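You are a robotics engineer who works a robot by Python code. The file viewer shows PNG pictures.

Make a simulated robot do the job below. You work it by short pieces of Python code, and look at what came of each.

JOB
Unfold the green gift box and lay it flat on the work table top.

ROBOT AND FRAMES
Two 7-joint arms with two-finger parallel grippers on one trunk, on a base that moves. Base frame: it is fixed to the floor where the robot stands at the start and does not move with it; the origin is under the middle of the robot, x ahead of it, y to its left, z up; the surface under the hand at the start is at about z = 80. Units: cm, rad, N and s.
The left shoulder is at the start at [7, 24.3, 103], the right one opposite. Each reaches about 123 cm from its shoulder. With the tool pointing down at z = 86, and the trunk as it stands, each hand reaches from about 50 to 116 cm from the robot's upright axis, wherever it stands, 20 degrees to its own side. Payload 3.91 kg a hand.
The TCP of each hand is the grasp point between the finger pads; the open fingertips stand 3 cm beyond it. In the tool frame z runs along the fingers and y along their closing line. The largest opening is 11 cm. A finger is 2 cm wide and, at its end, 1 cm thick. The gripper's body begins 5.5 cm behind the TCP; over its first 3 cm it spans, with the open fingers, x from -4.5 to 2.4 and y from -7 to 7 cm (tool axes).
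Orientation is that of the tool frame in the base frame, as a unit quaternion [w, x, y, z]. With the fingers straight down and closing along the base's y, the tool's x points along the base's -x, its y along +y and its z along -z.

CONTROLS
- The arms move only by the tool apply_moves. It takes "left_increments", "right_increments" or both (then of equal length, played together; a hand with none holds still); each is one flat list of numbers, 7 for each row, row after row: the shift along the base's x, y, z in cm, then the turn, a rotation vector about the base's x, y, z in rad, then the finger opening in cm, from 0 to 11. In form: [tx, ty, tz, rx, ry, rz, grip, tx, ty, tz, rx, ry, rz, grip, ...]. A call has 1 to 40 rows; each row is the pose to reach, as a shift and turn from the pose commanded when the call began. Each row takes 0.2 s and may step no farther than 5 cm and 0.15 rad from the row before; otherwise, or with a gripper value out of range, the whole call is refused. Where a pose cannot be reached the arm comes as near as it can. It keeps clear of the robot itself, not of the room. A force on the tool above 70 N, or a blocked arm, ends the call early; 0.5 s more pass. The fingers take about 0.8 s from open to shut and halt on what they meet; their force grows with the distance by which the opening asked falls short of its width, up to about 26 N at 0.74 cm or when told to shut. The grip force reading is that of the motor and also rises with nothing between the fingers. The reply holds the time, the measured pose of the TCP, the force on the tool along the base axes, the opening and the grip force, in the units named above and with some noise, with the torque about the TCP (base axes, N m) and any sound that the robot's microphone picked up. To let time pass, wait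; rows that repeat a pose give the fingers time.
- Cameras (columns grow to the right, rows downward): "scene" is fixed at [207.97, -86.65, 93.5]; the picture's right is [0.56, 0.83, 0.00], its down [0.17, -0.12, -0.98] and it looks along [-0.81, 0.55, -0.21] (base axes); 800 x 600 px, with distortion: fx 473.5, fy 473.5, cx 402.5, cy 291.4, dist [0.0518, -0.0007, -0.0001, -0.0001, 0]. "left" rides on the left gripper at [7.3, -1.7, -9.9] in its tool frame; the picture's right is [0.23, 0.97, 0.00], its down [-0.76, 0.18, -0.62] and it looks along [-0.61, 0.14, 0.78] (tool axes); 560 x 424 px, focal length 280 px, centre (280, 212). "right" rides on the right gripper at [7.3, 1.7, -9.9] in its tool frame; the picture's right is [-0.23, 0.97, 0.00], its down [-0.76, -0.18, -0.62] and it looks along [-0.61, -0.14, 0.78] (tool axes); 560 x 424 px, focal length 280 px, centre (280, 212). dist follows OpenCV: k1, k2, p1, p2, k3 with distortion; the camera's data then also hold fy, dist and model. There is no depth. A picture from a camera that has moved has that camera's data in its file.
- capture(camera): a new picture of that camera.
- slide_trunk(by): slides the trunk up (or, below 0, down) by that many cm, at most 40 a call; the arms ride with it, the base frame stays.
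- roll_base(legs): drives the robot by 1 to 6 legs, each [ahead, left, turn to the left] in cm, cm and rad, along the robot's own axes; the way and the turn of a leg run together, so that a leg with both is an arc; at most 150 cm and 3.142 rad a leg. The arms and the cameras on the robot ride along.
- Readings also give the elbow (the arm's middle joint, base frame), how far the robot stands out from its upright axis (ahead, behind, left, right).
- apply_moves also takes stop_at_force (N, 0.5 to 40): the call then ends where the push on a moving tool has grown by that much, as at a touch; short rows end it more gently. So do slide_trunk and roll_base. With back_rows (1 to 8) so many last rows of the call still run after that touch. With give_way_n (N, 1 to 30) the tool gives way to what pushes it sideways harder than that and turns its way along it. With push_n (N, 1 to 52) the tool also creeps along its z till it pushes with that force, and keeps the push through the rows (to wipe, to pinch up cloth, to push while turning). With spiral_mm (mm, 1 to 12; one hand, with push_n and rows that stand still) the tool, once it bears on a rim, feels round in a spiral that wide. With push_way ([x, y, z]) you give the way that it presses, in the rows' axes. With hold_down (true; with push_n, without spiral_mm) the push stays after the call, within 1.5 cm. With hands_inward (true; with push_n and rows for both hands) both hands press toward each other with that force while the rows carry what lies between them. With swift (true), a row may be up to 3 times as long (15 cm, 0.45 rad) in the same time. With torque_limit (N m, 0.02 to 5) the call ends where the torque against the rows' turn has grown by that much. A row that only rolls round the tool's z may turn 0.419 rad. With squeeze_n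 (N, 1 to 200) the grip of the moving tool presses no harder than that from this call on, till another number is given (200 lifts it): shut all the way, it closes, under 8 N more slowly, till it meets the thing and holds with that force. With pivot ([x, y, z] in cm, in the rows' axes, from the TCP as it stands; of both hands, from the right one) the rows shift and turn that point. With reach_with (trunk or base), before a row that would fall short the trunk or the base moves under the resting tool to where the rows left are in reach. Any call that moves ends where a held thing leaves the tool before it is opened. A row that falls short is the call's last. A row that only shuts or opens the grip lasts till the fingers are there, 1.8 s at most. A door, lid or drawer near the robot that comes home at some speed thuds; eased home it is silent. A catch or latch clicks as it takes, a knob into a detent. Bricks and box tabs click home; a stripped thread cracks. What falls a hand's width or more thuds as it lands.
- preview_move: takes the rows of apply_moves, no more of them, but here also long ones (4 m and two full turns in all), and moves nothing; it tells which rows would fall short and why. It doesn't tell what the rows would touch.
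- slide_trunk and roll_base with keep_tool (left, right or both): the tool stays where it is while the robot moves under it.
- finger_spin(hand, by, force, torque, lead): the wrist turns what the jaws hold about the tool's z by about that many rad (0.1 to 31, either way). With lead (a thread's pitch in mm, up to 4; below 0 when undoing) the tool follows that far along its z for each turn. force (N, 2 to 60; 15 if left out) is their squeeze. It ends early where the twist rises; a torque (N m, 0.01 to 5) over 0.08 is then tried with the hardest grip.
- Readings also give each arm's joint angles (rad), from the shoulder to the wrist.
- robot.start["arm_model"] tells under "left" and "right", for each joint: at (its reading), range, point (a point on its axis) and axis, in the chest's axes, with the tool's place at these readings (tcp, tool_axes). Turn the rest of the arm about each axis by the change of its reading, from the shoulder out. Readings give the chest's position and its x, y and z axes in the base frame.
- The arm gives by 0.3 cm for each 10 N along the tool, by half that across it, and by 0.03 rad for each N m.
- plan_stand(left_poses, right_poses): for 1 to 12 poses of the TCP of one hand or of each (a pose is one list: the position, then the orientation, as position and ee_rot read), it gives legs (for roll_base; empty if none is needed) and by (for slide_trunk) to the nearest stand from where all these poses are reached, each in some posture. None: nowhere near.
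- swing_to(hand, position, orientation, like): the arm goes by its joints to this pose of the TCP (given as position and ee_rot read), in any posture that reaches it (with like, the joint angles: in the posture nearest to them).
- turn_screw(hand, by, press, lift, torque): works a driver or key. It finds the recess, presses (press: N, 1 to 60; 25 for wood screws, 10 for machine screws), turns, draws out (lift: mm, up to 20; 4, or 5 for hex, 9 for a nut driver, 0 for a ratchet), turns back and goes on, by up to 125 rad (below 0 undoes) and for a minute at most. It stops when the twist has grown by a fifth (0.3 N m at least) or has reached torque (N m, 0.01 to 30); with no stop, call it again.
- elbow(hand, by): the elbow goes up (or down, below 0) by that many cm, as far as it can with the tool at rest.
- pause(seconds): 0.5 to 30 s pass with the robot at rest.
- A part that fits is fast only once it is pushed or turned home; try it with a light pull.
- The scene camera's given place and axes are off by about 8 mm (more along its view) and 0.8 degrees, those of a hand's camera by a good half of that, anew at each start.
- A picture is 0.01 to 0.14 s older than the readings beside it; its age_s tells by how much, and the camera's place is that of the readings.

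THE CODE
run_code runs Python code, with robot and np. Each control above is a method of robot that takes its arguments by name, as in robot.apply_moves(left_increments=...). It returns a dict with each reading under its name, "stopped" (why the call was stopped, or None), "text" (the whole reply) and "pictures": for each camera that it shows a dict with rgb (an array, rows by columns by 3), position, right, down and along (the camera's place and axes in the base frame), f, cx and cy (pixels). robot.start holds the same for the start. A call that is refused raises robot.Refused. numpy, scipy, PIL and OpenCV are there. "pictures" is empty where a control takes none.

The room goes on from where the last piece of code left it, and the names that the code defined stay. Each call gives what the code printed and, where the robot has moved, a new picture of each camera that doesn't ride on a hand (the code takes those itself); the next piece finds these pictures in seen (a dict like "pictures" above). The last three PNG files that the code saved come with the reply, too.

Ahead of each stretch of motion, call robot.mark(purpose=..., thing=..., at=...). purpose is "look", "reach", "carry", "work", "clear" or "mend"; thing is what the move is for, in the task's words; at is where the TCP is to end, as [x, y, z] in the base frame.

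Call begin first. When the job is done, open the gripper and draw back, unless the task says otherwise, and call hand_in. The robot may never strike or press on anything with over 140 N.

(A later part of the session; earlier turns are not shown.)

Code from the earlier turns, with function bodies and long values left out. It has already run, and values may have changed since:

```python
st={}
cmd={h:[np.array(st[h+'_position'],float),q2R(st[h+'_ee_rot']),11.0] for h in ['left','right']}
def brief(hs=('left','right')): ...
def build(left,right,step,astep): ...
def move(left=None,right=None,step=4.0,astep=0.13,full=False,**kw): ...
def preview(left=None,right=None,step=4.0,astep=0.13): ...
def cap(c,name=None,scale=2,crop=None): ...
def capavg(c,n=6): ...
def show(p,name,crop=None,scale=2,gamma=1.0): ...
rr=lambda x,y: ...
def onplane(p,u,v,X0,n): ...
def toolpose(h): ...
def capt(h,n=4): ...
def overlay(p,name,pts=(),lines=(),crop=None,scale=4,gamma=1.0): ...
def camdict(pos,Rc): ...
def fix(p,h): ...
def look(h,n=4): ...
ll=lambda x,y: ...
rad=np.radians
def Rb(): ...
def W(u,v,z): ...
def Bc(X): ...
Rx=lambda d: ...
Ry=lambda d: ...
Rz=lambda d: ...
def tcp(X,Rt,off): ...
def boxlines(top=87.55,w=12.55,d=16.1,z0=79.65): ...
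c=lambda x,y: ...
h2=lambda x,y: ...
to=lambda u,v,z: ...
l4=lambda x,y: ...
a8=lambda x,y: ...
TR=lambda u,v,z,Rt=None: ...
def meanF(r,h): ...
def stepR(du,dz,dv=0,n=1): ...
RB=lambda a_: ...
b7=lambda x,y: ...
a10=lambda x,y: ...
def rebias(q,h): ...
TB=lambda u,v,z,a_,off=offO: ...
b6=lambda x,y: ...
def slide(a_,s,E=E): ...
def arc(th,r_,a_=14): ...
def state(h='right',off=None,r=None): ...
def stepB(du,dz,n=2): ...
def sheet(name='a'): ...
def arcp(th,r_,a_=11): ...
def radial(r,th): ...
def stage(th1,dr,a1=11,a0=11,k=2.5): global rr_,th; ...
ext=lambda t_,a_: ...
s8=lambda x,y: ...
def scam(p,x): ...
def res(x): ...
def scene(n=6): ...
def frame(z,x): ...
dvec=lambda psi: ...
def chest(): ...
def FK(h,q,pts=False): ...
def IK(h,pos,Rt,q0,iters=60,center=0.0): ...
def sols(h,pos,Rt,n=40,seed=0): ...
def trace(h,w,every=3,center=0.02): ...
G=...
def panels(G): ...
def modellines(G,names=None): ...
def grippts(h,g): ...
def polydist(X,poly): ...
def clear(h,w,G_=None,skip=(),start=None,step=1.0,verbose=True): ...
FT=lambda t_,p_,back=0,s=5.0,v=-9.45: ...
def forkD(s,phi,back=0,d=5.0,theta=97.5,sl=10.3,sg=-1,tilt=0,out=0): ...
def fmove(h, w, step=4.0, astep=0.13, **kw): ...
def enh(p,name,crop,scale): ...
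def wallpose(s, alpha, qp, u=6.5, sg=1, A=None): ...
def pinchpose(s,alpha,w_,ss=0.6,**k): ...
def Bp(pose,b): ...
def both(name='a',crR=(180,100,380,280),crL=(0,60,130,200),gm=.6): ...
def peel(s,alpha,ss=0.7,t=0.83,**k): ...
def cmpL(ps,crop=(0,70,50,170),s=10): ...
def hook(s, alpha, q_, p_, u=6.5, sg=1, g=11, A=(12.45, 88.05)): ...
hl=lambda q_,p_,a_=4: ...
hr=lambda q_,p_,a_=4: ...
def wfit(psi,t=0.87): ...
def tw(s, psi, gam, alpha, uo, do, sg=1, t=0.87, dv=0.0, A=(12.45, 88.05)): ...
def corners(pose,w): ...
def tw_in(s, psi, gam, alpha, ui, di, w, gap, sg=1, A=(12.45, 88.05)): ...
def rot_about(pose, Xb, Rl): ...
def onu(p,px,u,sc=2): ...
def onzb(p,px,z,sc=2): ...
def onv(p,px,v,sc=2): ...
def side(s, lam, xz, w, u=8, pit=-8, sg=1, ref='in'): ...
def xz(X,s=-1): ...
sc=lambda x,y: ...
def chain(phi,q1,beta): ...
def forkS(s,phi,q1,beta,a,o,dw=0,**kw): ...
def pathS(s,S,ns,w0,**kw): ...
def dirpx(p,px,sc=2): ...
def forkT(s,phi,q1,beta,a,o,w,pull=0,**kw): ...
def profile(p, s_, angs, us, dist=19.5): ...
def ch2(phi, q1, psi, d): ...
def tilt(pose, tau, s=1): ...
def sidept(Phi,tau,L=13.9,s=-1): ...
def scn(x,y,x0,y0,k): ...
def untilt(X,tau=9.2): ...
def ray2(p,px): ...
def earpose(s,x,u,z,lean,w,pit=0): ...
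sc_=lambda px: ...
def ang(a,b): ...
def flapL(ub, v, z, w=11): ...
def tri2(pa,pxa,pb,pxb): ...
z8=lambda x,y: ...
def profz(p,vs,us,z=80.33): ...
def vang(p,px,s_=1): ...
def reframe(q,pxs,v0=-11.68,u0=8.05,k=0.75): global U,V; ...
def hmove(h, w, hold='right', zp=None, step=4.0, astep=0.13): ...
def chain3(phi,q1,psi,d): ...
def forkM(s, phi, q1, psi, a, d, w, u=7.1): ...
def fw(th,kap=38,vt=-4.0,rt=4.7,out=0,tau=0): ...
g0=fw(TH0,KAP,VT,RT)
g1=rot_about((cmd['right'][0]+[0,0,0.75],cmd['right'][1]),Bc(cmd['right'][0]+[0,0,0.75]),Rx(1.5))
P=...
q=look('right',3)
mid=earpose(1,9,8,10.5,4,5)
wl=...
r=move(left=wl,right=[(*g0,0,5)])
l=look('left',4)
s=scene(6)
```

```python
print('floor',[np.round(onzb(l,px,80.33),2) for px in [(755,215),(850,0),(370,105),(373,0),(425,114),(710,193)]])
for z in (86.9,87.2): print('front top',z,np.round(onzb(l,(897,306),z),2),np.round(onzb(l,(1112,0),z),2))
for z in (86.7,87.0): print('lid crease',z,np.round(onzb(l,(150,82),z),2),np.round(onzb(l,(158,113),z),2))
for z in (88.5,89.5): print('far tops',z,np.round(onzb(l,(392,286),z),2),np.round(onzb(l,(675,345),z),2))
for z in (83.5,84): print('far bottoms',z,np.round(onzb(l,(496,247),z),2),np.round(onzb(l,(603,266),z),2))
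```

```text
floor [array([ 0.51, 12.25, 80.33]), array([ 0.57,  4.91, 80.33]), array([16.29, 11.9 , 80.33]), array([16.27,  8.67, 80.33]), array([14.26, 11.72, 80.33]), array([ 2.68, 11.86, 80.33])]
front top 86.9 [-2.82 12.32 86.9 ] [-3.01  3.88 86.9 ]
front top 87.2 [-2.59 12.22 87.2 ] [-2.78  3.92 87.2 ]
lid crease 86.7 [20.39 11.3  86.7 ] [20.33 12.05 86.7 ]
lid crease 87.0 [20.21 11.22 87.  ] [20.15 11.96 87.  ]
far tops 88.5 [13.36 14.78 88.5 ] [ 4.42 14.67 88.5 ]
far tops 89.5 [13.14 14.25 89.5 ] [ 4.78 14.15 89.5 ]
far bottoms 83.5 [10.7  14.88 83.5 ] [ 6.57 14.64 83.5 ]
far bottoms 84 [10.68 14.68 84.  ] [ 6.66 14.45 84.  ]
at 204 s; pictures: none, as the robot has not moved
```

```python
import inspect
qL=look('left'); qR=look('right'); sc=scene()
show(qL,'L',scale=2,gamma=0.8); show(qR,'R',scale=2,gamma=0.8); show(sc,'Sc',crop=(230,220,630,400),scale=3.5,gamma=0.8)
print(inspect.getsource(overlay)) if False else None
print(st)
```

```text
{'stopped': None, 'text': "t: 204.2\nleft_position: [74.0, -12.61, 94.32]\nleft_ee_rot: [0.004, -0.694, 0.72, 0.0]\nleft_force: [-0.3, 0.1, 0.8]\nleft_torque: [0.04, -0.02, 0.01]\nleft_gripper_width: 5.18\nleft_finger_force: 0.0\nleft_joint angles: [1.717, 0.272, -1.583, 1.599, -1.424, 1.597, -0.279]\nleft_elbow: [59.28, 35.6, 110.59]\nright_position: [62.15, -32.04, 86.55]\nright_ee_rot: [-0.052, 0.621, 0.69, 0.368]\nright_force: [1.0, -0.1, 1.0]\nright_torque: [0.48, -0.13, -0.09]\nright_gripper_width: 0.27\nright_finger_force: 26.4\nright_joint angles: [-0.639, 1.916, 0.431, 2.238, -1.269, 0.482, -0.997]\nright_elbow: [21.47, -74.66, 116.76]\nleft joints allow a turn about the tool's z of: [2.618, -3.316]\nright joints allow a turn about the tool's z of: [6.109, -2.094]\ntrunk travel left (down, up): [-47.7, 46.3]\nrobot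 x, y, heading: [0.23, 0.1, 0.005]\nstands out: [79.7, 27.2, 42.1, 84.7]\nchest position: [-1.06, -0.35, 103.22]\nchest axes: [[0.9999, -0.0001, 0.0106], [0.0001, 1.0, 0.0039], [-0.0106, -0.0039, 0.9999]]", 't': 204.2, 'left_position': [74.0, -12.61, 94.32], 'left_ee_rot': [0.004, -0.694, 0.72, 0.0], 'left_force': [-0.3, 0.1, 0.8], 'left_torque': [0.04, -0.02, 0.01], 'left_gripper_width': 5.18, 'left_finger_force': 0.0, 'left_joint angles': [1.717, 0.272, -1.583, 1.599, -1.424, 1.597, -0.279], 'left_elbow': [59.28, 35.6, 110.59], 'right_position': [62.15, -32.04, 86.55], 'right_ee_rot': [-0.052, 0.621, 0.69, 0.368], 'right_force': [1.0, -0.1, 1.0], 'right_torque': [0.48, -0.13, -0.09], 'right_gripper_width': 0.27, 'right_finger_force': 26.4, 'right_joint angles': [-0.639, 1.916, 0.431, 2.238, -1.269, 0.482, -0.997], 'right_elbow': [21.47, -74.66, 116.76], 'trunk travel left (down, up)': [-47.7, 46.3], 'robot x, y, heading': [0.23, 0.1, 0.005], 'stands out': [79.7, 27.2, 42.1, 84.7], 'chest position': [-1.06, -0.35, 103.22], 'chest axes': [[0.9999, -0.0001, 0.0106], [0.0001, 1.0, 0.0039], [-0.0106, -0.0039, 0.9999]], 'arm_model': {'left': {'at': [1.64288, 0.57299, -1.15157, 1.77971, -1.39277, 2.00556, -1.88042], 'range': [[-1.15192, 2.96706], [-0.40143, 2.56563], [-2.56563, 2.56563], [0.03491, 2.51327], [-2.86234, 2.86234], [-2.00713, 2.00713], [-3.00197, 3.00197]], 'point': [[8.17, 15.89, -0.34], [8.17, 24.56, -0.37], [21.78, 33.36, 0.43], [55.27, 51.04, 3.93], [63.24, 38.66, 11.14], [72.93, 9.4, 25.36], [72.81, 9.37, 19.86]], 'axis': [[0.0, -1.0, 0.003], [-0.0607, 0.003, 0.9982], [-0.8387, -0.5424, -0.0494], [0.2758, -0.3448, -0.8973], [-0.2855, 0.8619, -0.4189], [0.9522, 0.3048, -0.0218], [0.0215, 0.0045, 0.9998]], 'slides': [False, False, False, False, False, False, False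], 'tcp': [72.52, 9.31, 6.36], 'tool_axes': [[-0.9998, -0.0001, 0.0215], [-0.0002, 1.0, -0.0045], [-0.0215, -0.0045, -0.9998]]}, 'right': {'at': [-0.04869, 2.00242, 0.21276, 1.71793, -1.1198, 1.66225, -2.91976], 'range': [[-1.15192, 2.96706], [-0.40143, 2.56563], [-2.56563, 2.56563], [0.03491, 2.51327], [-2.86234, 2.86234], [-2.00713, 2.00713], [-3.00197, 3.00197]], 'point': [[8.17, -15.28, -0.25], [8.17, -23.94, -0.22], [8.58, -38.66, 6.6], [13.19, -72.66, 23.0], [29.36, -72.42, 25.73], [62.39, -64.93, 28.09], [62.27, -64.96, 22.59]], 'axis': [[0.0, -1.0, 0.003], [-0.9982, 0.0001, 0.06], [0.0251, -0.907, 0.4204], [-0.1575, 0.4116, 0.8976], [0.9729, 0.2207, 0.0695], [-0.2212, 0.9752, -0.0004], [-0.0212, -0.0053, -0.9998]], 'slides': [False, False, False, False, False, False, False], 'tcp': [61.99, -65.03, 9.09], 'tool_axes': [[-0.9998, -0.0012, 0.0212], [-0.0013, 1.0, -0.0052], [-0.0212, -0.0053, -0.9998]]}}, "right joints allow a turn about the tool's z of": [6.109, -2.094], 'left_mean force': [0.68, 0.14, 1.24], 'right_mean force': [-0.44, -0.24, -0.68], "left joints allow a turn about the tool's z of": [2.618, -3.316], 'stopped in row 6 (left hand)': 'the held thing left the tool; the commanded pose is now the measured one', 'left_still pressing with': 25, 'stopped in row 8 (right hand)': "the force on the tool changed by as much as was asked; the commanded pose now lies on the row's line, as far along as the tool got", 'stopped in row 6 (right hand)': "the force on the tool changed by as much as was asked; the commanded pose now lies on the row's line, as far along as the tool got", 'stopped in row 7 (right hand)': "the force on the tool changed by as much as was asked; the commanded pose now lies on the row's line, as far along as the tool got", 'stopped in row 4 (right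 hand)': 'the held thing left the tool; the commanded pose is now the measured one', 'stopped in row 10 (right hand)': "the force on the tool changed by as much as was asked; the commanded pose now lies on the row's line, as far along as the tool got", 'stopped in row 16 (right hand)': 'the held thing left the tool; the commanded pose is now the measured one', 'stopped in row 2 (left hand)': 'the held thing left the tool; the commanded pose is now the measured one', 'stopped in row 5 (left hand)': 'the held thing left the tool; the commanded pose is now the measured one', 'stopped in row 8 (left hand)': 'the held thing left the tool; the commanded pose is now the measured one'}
at 204 s; pictures: L.png, R.png, Sc.png
```

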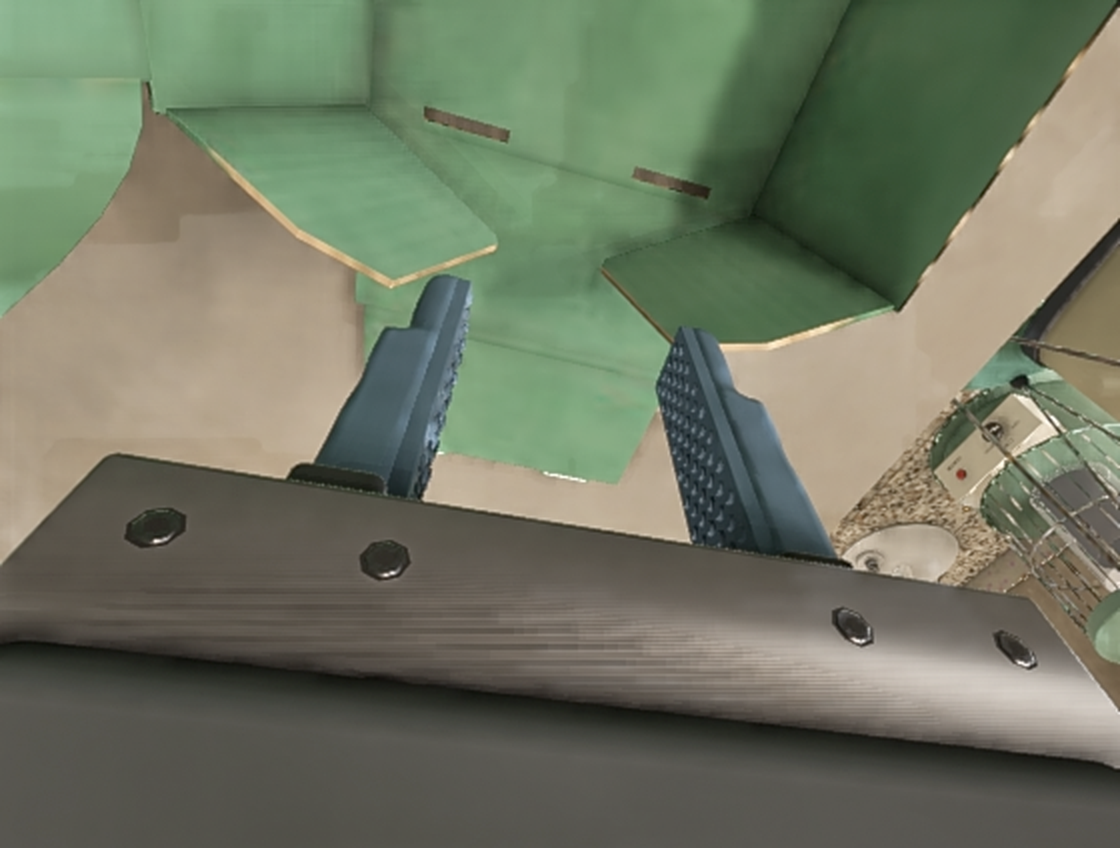

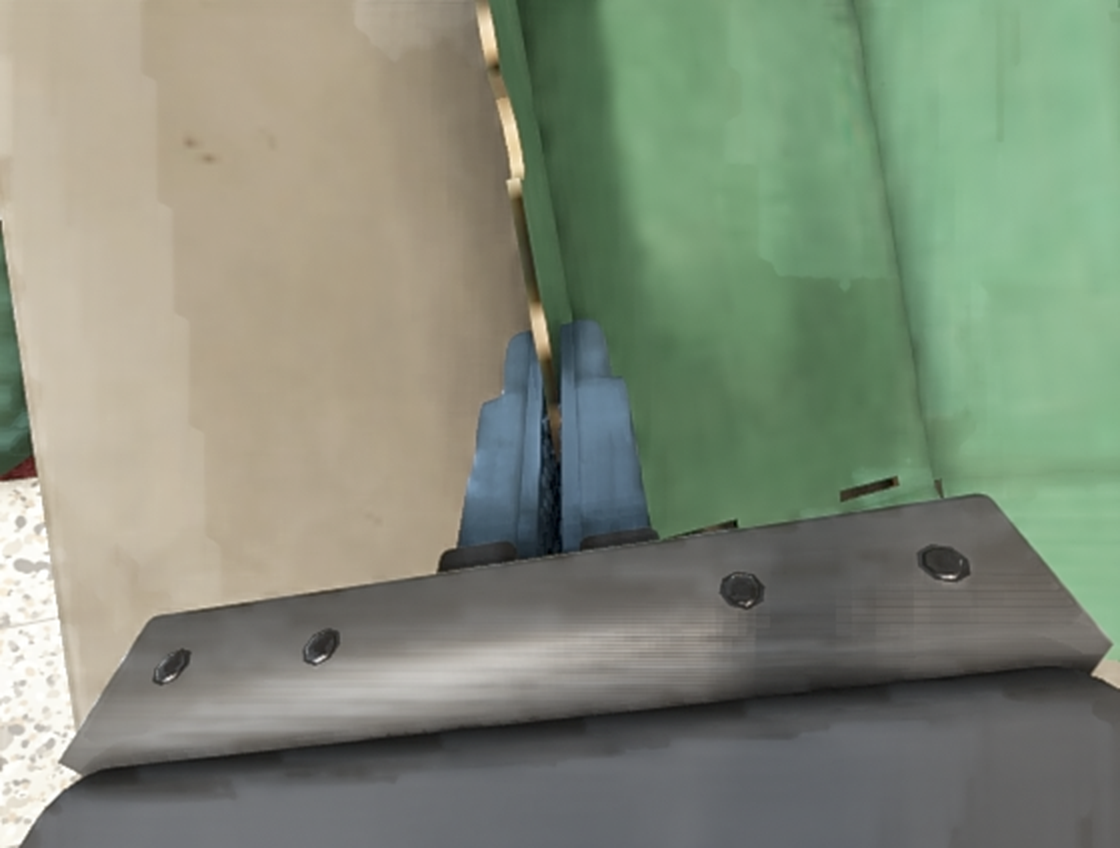

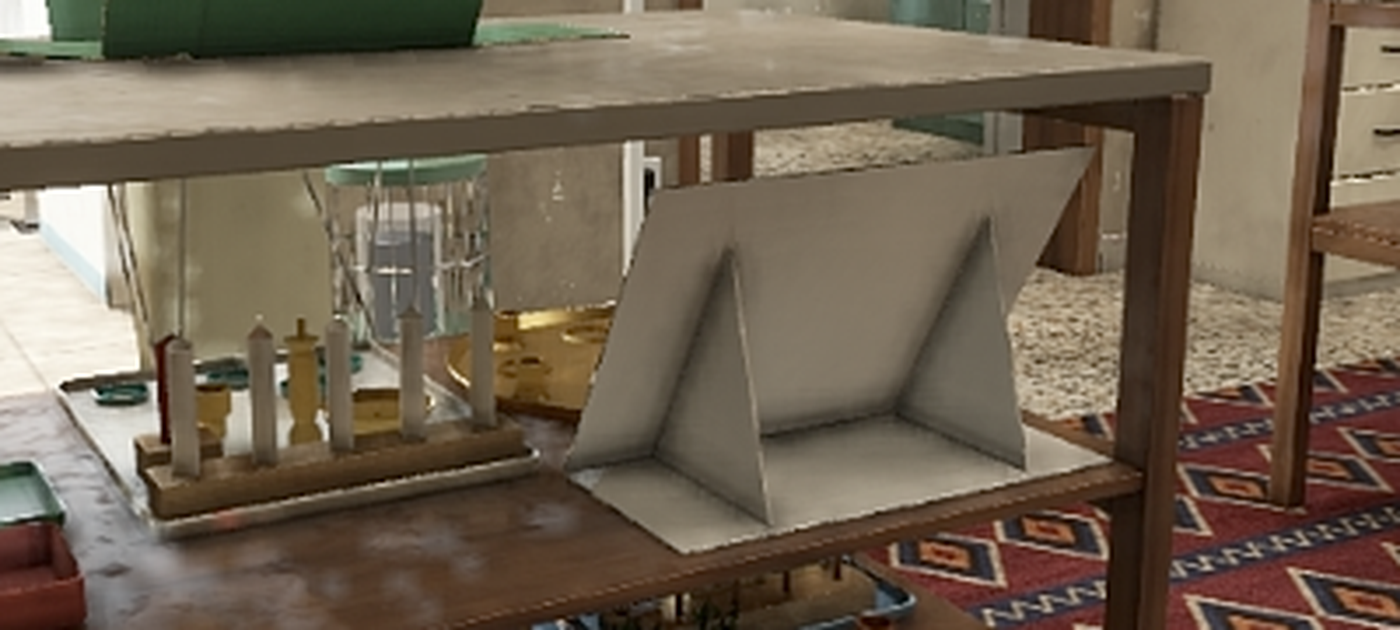

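```python
show(sc,'Sc',crop=(120,100,480,280),scale=3.5,gamma=0.8)
G.update(earFL=62,earBL=62)
p1=earpose(1,1.2,8.2,3.5,0,5.2)
print(clear('left',[p1]))
pn=panels(G)
for n in ['earFL','earBL','earFR','earBR','front','back','lid','dustL','tuck']: print(n,np.round(pn[n],1).tolist())
for e in [0,-16]:
    g=dict(G); g.update(earFL=e,earBL=e); pn=panels(g)
    for n in ['earFL','earBL']: print(e,n,np.round(pn[n],1).tolist())
print(grippts('left',11).shape)
```

```text
left {'earBL': (np.float64(0.02), 1.0, [-1.0, -3.6, 3.0]), 'earFL': (np.float64(0.15), 1.0, [-1.0, 3.6, 3.0])}
{'floor': (np.float64(3.36), 1.0, [1.0, -2.6, 3.0]), 'back': (np.float64(5.14), 1.0, [1.0, -3.6, 3.0]), 'lid': (np.float64(6.53), 1.0, [2.4, -7.0, -5.5]), 'tuck': (np.float64(12.92), 0.12, [2.4, -7.0, -7.0]), 'front': (np.float64(5.42), 1.0, [1.0, 3.6, 3.0]), 'dustL': (np.float64(6.53), 1.0, [2.4, -7.0, -5.5]), 'earBL': (np.float64(0.02), 1.0, [-1.0, -3.6, 3.0]), 'earFL': (np.float64(0.15), 1.0, [-1.0, 3.6, 3.0]), 'outL': (np.float64(3.35), 1.0, [-1.0, 2.6, 3.0]), 'stripL': (np.float64(6.33), 1.0, [-1.0, 2.6, 3.0]), 'innerL': (np.float64(6.88), 1.0, [-1.0, 2.6, 3.0]), 'dustR': (np.float64(18.84), 1.0, [9.3, -3.9, -9.0]), 'earBR': (np.float64(19.78), 1.0, [9.3, -3.9, -9.0]), 'earFR': (np.float64(21.16), 1.0, [9.3, 0.5, -9.0]), 'outR': (np.float64(22.45), 1.0, [9.3, -3.9, -9.0]), 'stripR': (np.float64(28.55), 1.0, [9.3, -1.7, -9.0]), 'innerR': (np.float64(29.1), 1.0, [9.3, -1.7, -9.0]), 'table': (np.float64(3.65), 1.0, [-1.0, 2.6, 3.0])}
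earFL [[0.0, 11.9, 80.5], [5.6, 15.2, 83.2], [2.5, 15.2, 89.6], [-3.1, 11.9, 86.9]]
earBL [[16.0, 11.9, 80.5], [10.6, 15.2, 83.6], [14.2, 15.2, 89.7], [19.6, 11.9, 86.6]]
earFR [[0.0, -11.9, 80.5], [0.1, -18.9, 80.5], [-3.0, -18.9, 86.9], [-3.1, -11.9, 86.9]]
earBR [[16.0, -11.9, 80.5], [15.9, -18.9, 80.5], [19.4, -18.9, 86.7], [19.6, -11.9, 86.6]]
front [[0.2, -11.9, 80.2], [-3.2, -11.9, 87.1], [-3.2, 11.9, 87.1], [0.2, 11.9, 80.2]]
back [[15.8, -11.9, 80.2], [19.7, -11.9, 86.9], [19.7, 11.9, 86.9], [15.8, 11.9, 80.2]]
lid [[19.7, -11.1, 86.9], [28.3, -11.1, 100.0], [28.3, 11.1, 100.0], [19.7, 11.1, 86.9]]
dustL [[20.0, 11.1, 87.3], [23.7, 18.3, 91.8], [27.1, 18.3, 97.1], [27.8, 11.1, 99.3]]
tuck [[28.3, -10.4, 100.0], [32.3, -10.2, 105.8], [32.3, 10.2, 105.8], [28.3, 10.4, 100.0]]
0 earFL [[0.0, 11.9, 80.5], [0.0, 18.9, 80.5], [-3.1, 18.9, 86.9], [-3.1, 11.9, 86.9]]
0 earBL [[16.0, 11.9, 80.5], [16.0, 18.9, 80.5], [19.6, 18.9, 86.6], [19.6, 11.9, 86.6]]
-16 earFL [[0.0, 11.9, 80.5], [-1.7, 18.6, 79.6], [-4.8, 18.6, 86.0], [-3.1, 11.9, 86.9]]
-16 earBL [[16.0, 11.9, 80.5], [17.7, 18.6, 79.5], [21.2, 18.6, 85.6], [19.6, 11.9, 86.6]]
(521, 3)
at 204 s; pictures: Sc.png
```

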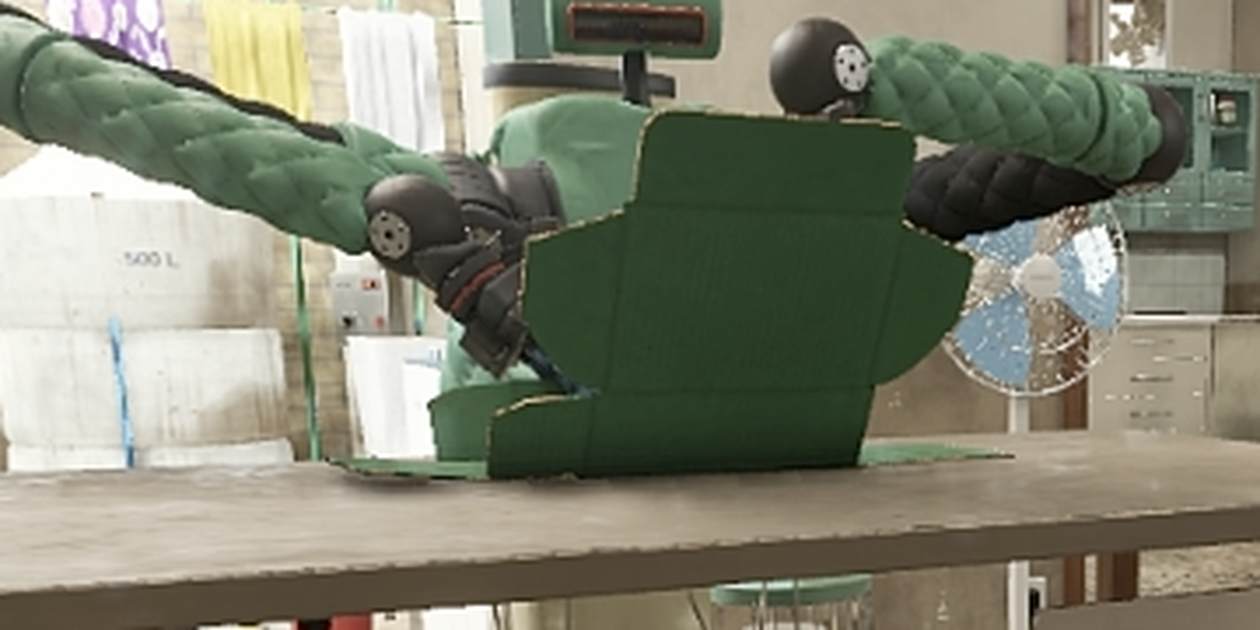

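```python
p2=earpose(1,5.5,8.4,3.5,0,11)
robot.mark(purpose='work',thing='left ears of the green gift box',at=[float(x) for x in p2[0]])
pm=earpose(1,3.0,8.3,3.5,0,8.5)
r=move(left=[earpose(1,1.2,8.2,5.0,0,5.2),earpose(1,1.5,8.2,3.5,0,5.8),pm+(2,),p2+(3,)],step=3.0)
qL=look('left'); sc=scene()
show(qL,'L',scale=2,gamma=0.8); show(sc,'Sc',crop=(120,100,480,280),scale=3.5,gamma=0.8)
```

```text
t 207.0 rows 8
left pos [74.22, -8.45, 86.77] q [0.004, -0.694, 0.72, 0.0] F [0.2, -0.3, 0.8] T [0.01, 0.0, 0.0] w 11.0 ff 0.1
  >> left joints allow a turn about the tool's z of: [2.618, -3.316]
at 207 s; pictures: scene, L.png, Sc.png
```

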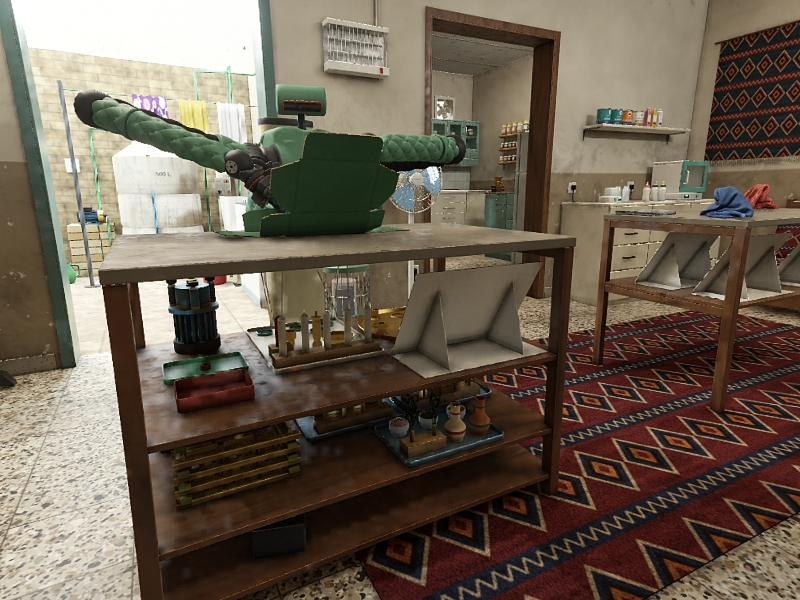

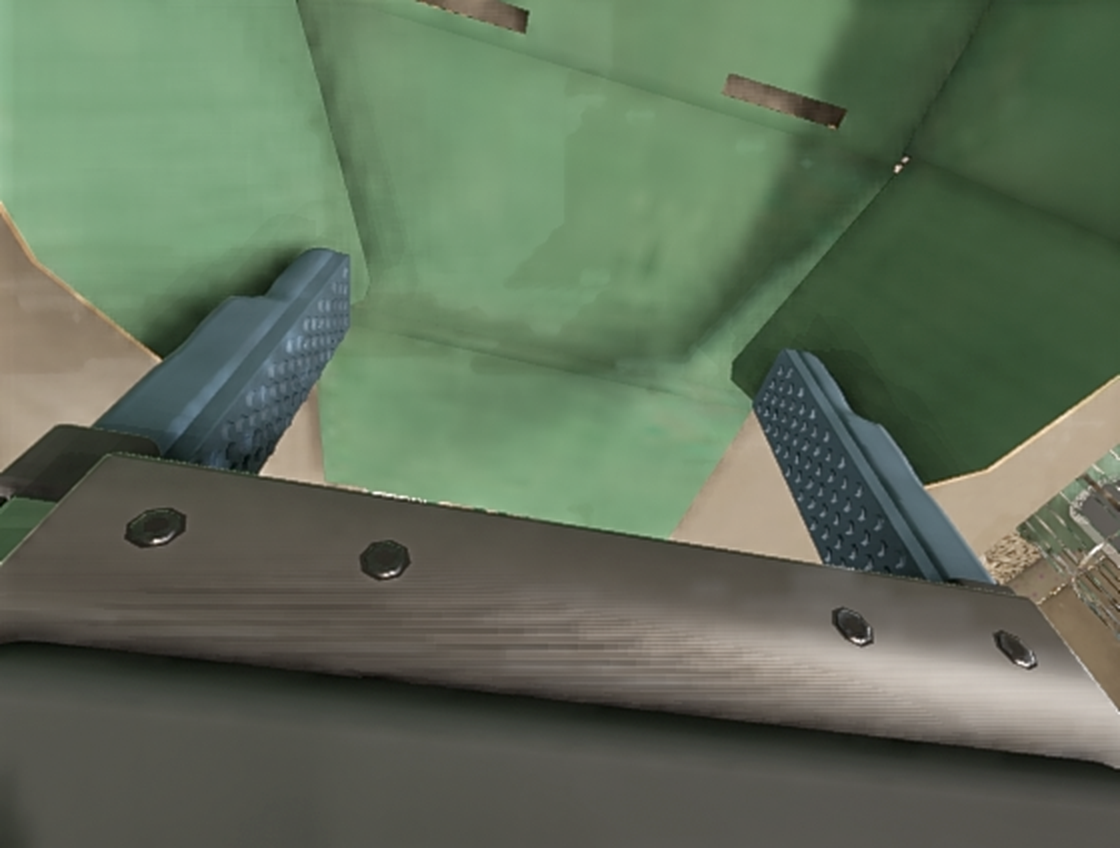

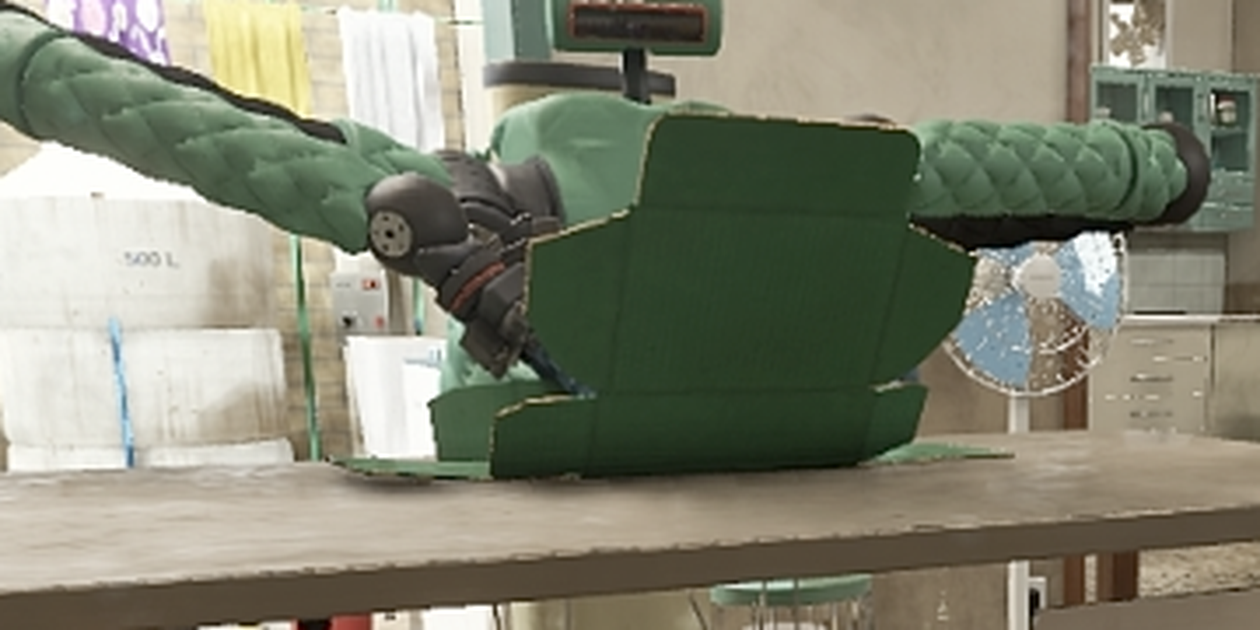

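```python
p3=earpose(1,5.5,13.7,3.5,0,11)
robot.mark(purpose='work',thing='back left ear of the green gift box',at=[float(x) for x in p3[0]])
r=move(left=[p3+(4,)],step=2.0)
qL=look('left'); sc=scene(); qR=look('right')
show(qL,'L',scale=2,gamma=0.8); show(sc,'Sc',crop=(120,100,480,280),scale=3.5,gamma=0.8)
```

```text
t 208.1 rows 4
left pos [79.74, -8.67, 86.66] q [0.003, -0.693, 0.72, 0.001] F [-1.9, -0.8, 0.5] T [-0.04, 0.04, -0.03] w 10.97 ff 0.1
  >> left joints allow a turn about the tool's z of: [2.618, -3.316]
at 208 s; pictures: scene, L.png, Sc.png
```

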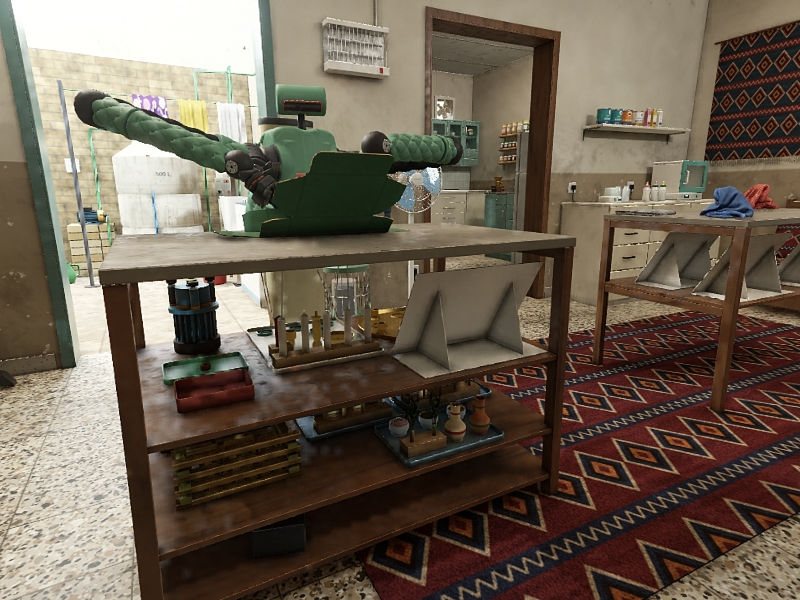

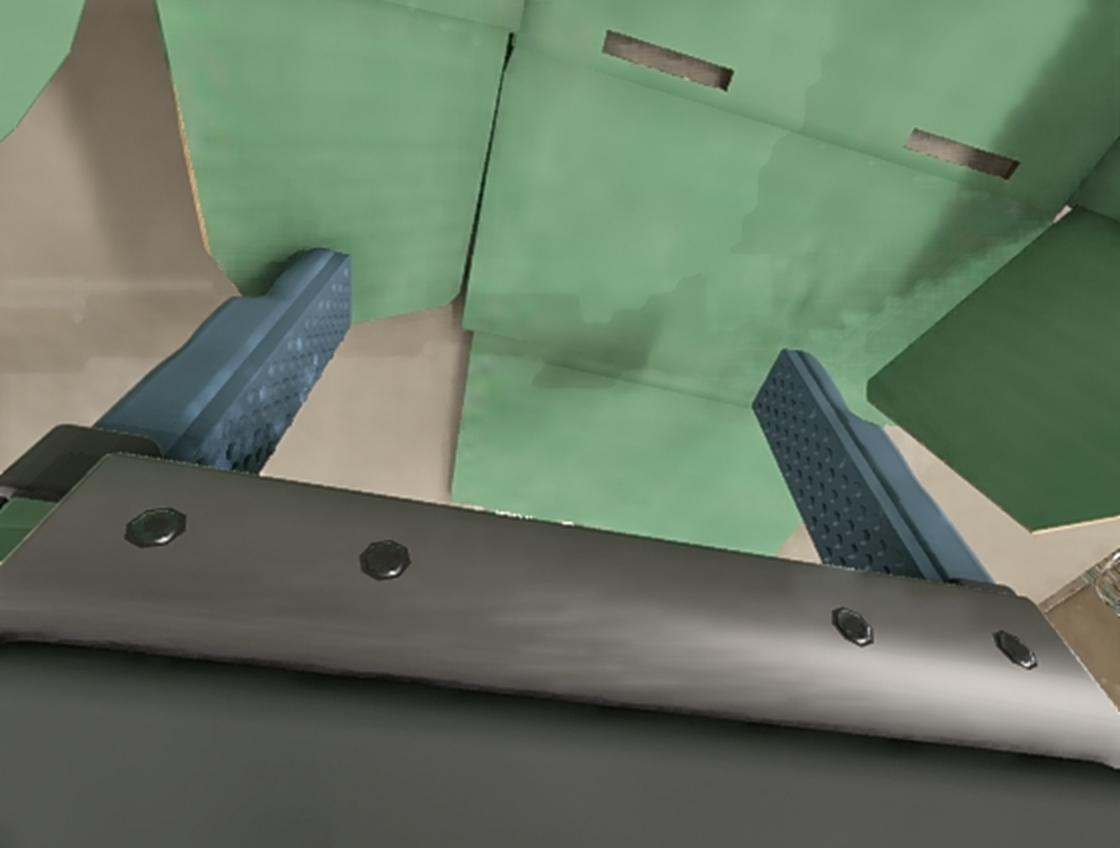

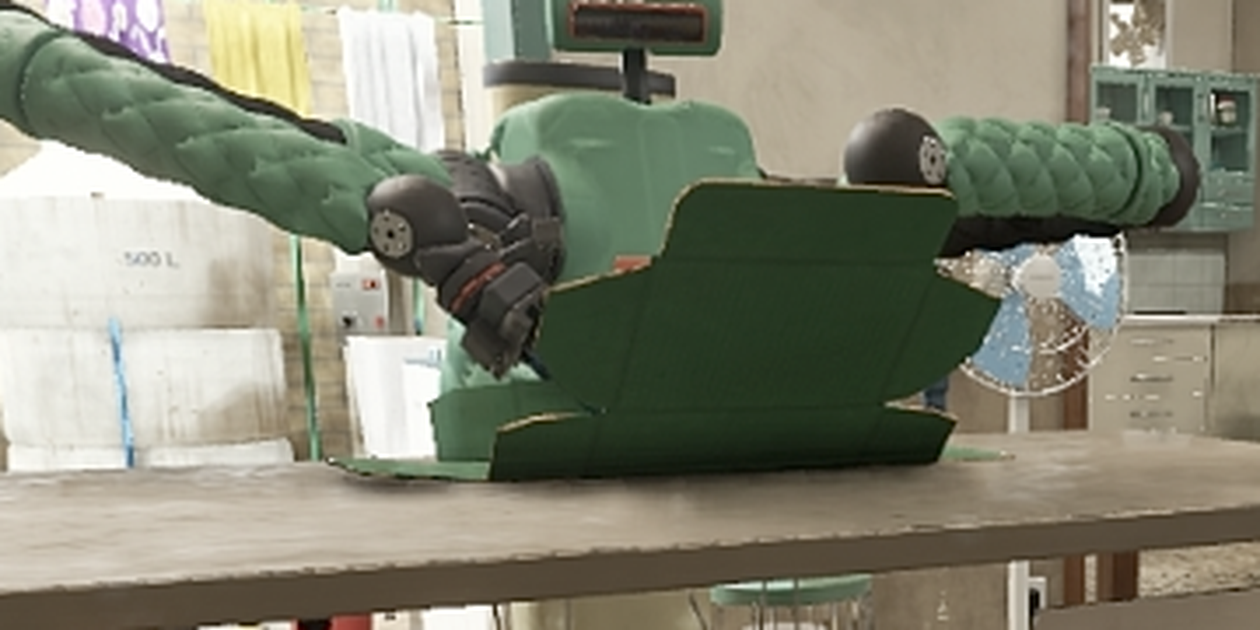

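```python
print(meanF(r,'right') if False else '', st['right_torque'], st['right_force'])
def pb(q,px,z): return np.round(onzb(q,px,z),2)
for nm,px in [('floorBL',(517,33)),('floorFL',(1060,214)),('slotB1',(607,31)),('slotB2',(733,71)),('slotF1',(911,129)),('slotF2',(1019,163)),('outB',(464,328)),('earcorner',(459,300)),('earbot0',(509,33))]:
    print(nm,pb(qL,px,80.32))
from scipy.optimize import least_squares
def earpt(th,e,r_,d,u0=16.29,v0=12.1,z0=80.2):
    up=np.array([np.sin(rad(th)),0,np.cos(rad(th))]); nin=np.array([-np.cos(rad(th)),0,np.sin(rad(th))])
    return np.array([u0,v0,z0])+r_*up+d*(np.cos(rad(e))*np.array([0,1,0])+np.sin(rad(e))*nin)
import types
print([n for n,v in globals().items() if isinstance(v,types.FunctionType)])
G.update(back=42,earBL=-2,earFL=33)
overlay(qL,'L',lines=modellines(G,['earBL','earFL','back','floor','outL','dustL','innerL']),scale=2,gamma=0.8)
overlay(sc,'Sc',lines=modellines(G,['earBL','earBR','back','lid','tuck','outR','innerR','innerL']),crop=(200,130,430,250),scale=5,gamma=0.7)
show(qR,'R',scale=2,gamma=0.8)
```

```text
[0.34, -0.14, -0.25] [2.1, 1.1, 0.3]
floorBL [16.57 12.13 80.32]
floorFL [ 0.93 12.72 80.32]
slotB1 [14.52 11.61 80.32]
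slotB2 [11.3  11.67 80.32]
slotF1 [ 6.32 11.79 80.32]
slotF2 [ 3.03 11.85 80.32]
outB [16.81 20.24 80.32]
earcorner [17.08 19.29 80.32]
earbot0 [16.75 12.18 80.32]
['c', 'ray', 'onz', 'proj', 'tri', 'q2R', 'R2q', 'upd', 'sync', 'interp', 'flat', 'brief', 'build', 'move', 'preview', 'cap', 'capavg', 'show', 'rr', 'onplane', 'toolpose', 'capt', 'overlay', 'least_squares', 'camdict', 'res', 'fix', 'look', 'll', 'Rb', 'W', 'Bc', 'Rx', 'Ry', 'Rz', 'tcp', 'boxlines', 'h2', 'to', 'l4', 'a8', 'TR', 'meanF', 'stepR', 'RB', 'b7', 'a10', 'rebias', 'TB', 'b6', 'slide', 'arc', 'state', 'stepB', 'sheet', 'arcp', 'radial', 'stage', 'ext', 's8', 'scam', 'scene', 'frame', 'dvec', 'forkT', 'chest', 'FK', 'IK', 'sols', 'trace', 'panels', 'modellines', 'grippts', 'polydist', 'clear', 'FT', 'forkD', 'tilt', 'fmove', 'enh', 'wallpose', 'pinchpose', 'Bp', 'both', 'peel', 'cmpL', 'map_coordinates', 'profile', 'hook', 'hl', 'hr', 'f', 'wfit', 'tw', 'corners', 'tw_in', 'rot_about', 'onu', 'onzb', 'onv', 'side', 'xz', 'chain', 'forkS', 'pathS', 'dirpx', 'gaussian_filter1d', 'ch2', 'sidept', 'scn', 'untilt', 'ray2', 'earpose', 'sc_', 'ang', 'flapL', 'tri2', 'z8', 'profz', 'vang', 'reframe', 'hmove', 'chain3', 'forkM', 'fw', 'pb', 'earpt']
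at 208 s; pictures: L.png, Sc.png, R.png
```

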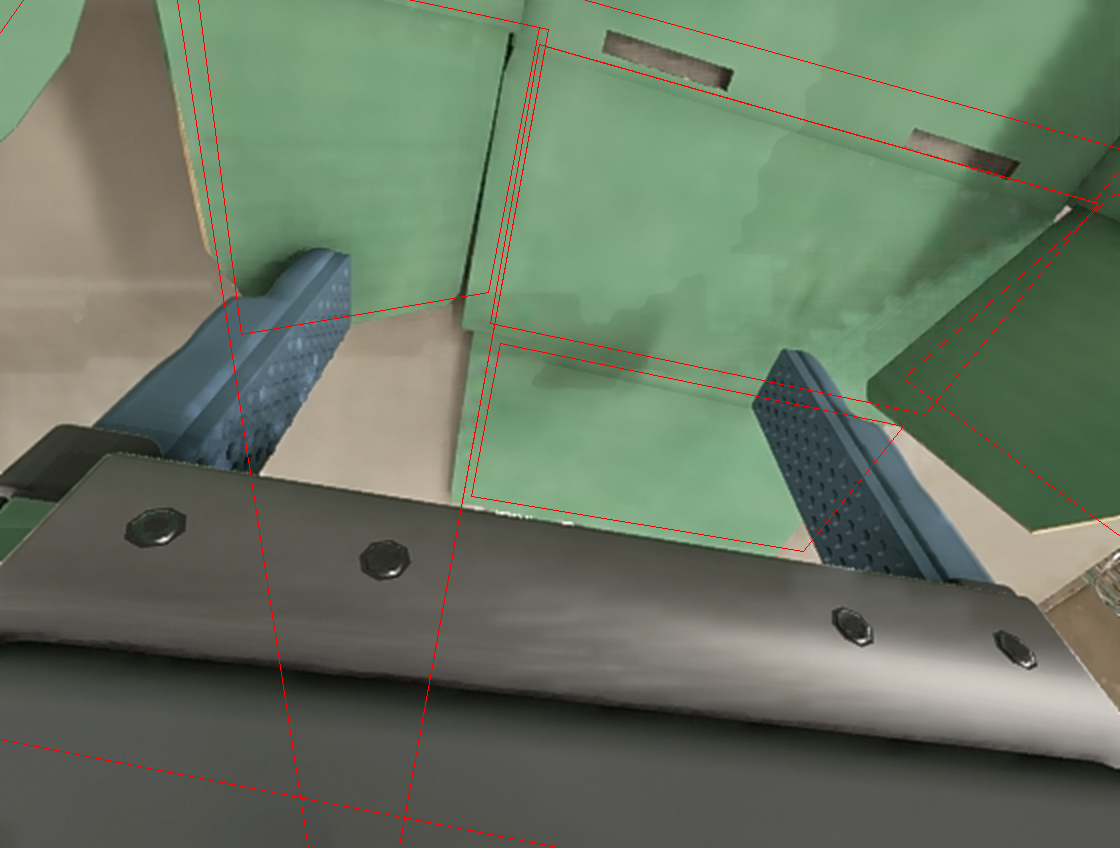

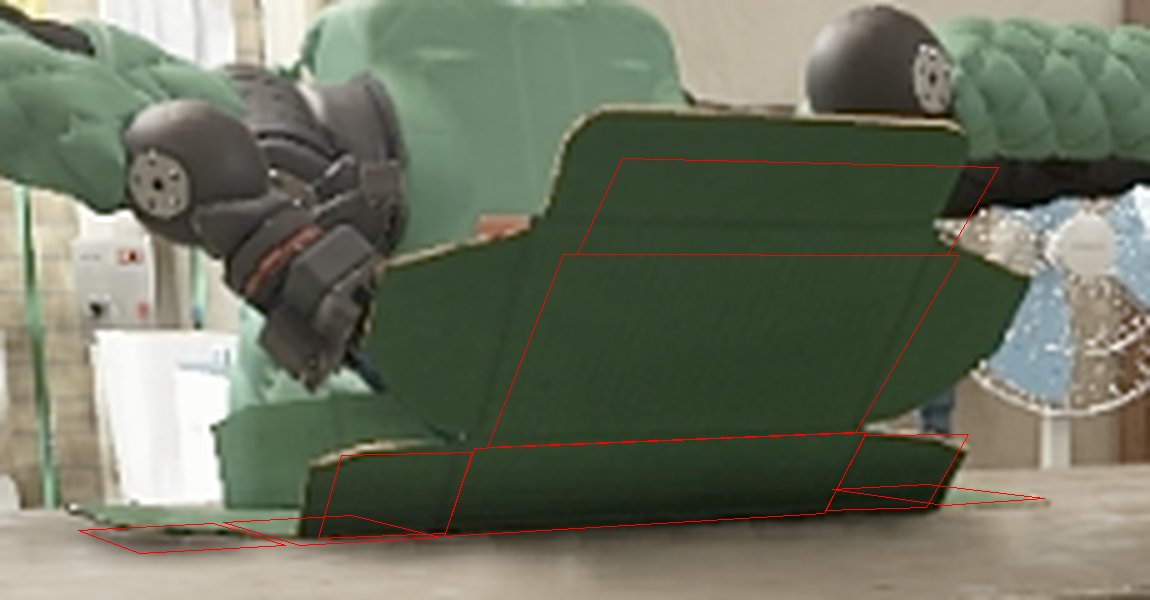

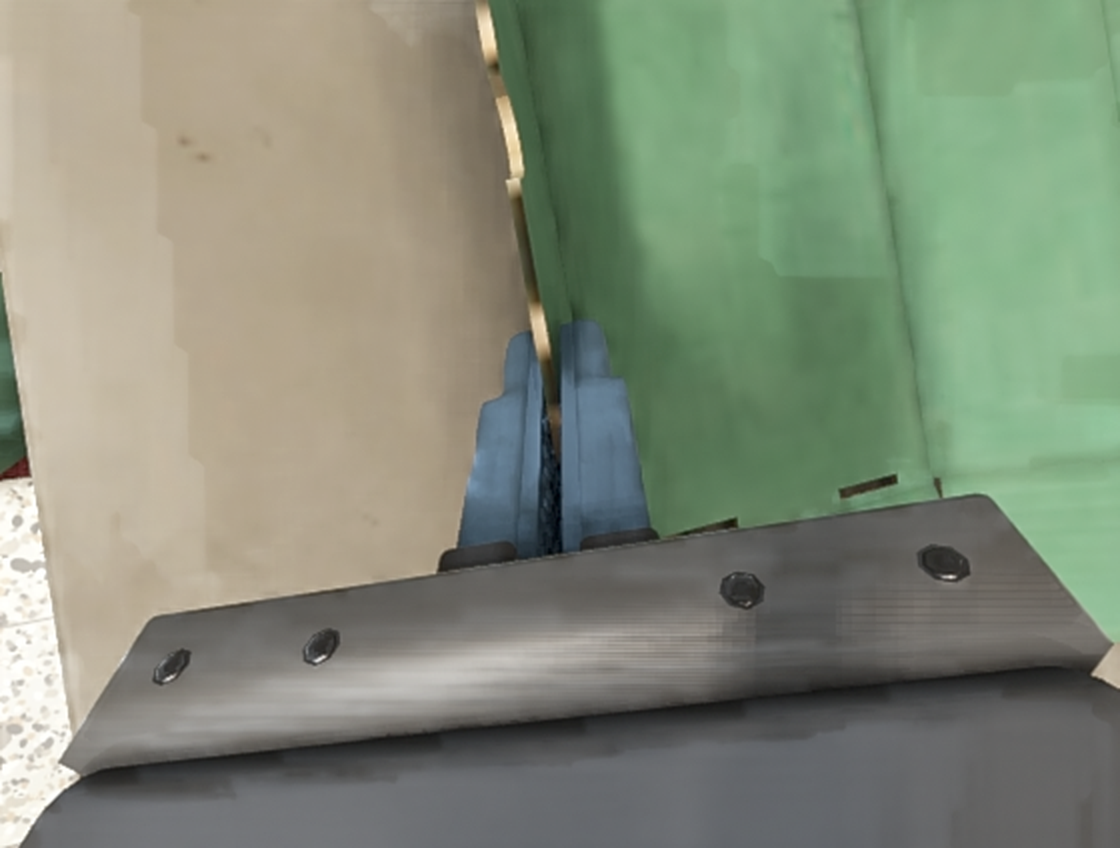

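```python
g0c=(cmd['right'][0].copy(),cmd['right'][1])
def tl(t): 
    p=tilt(g0c,t,-1); return (p[0],p[1],0)
pt=tl(4.6)
print(pt[0])
robot.mark(purpose='work',thing='back left ear of the green gift box',at=[float(x) for x in pt[0]])
r=move(right=[pt+(4,)],step=2.0)
print(st['left_force'],st['left_torque'])
qL=look('left'); sc=scene(); qR=look('right')
show(qL,'L',scale=2,gamma=0.8); show(sc,'Sc',crop=(200,130,430,250),scale=5,gamma=0.7); show(qR,'R',scale=2,gamma=0.8)
```

```text
[ 62.14 -32.55  87.01]
t 209.4 rows 4
right pos [62.05, -32.41, 87.11] q [-0.072, 0.619, 0.679, 0.389] F [-0.2, 0.8, 0.0] T [-0.24, -0.02, 0.05] w 0.27 ff 25.7
  >> right joints allow a turn about the tool's z of: [6.109, -1.92]
[-0.6, 0.3, 0.1] [0.01, -0.03, -0.01]
at 209 s; pictures: scene, L.png, Sc.png, R.png
```

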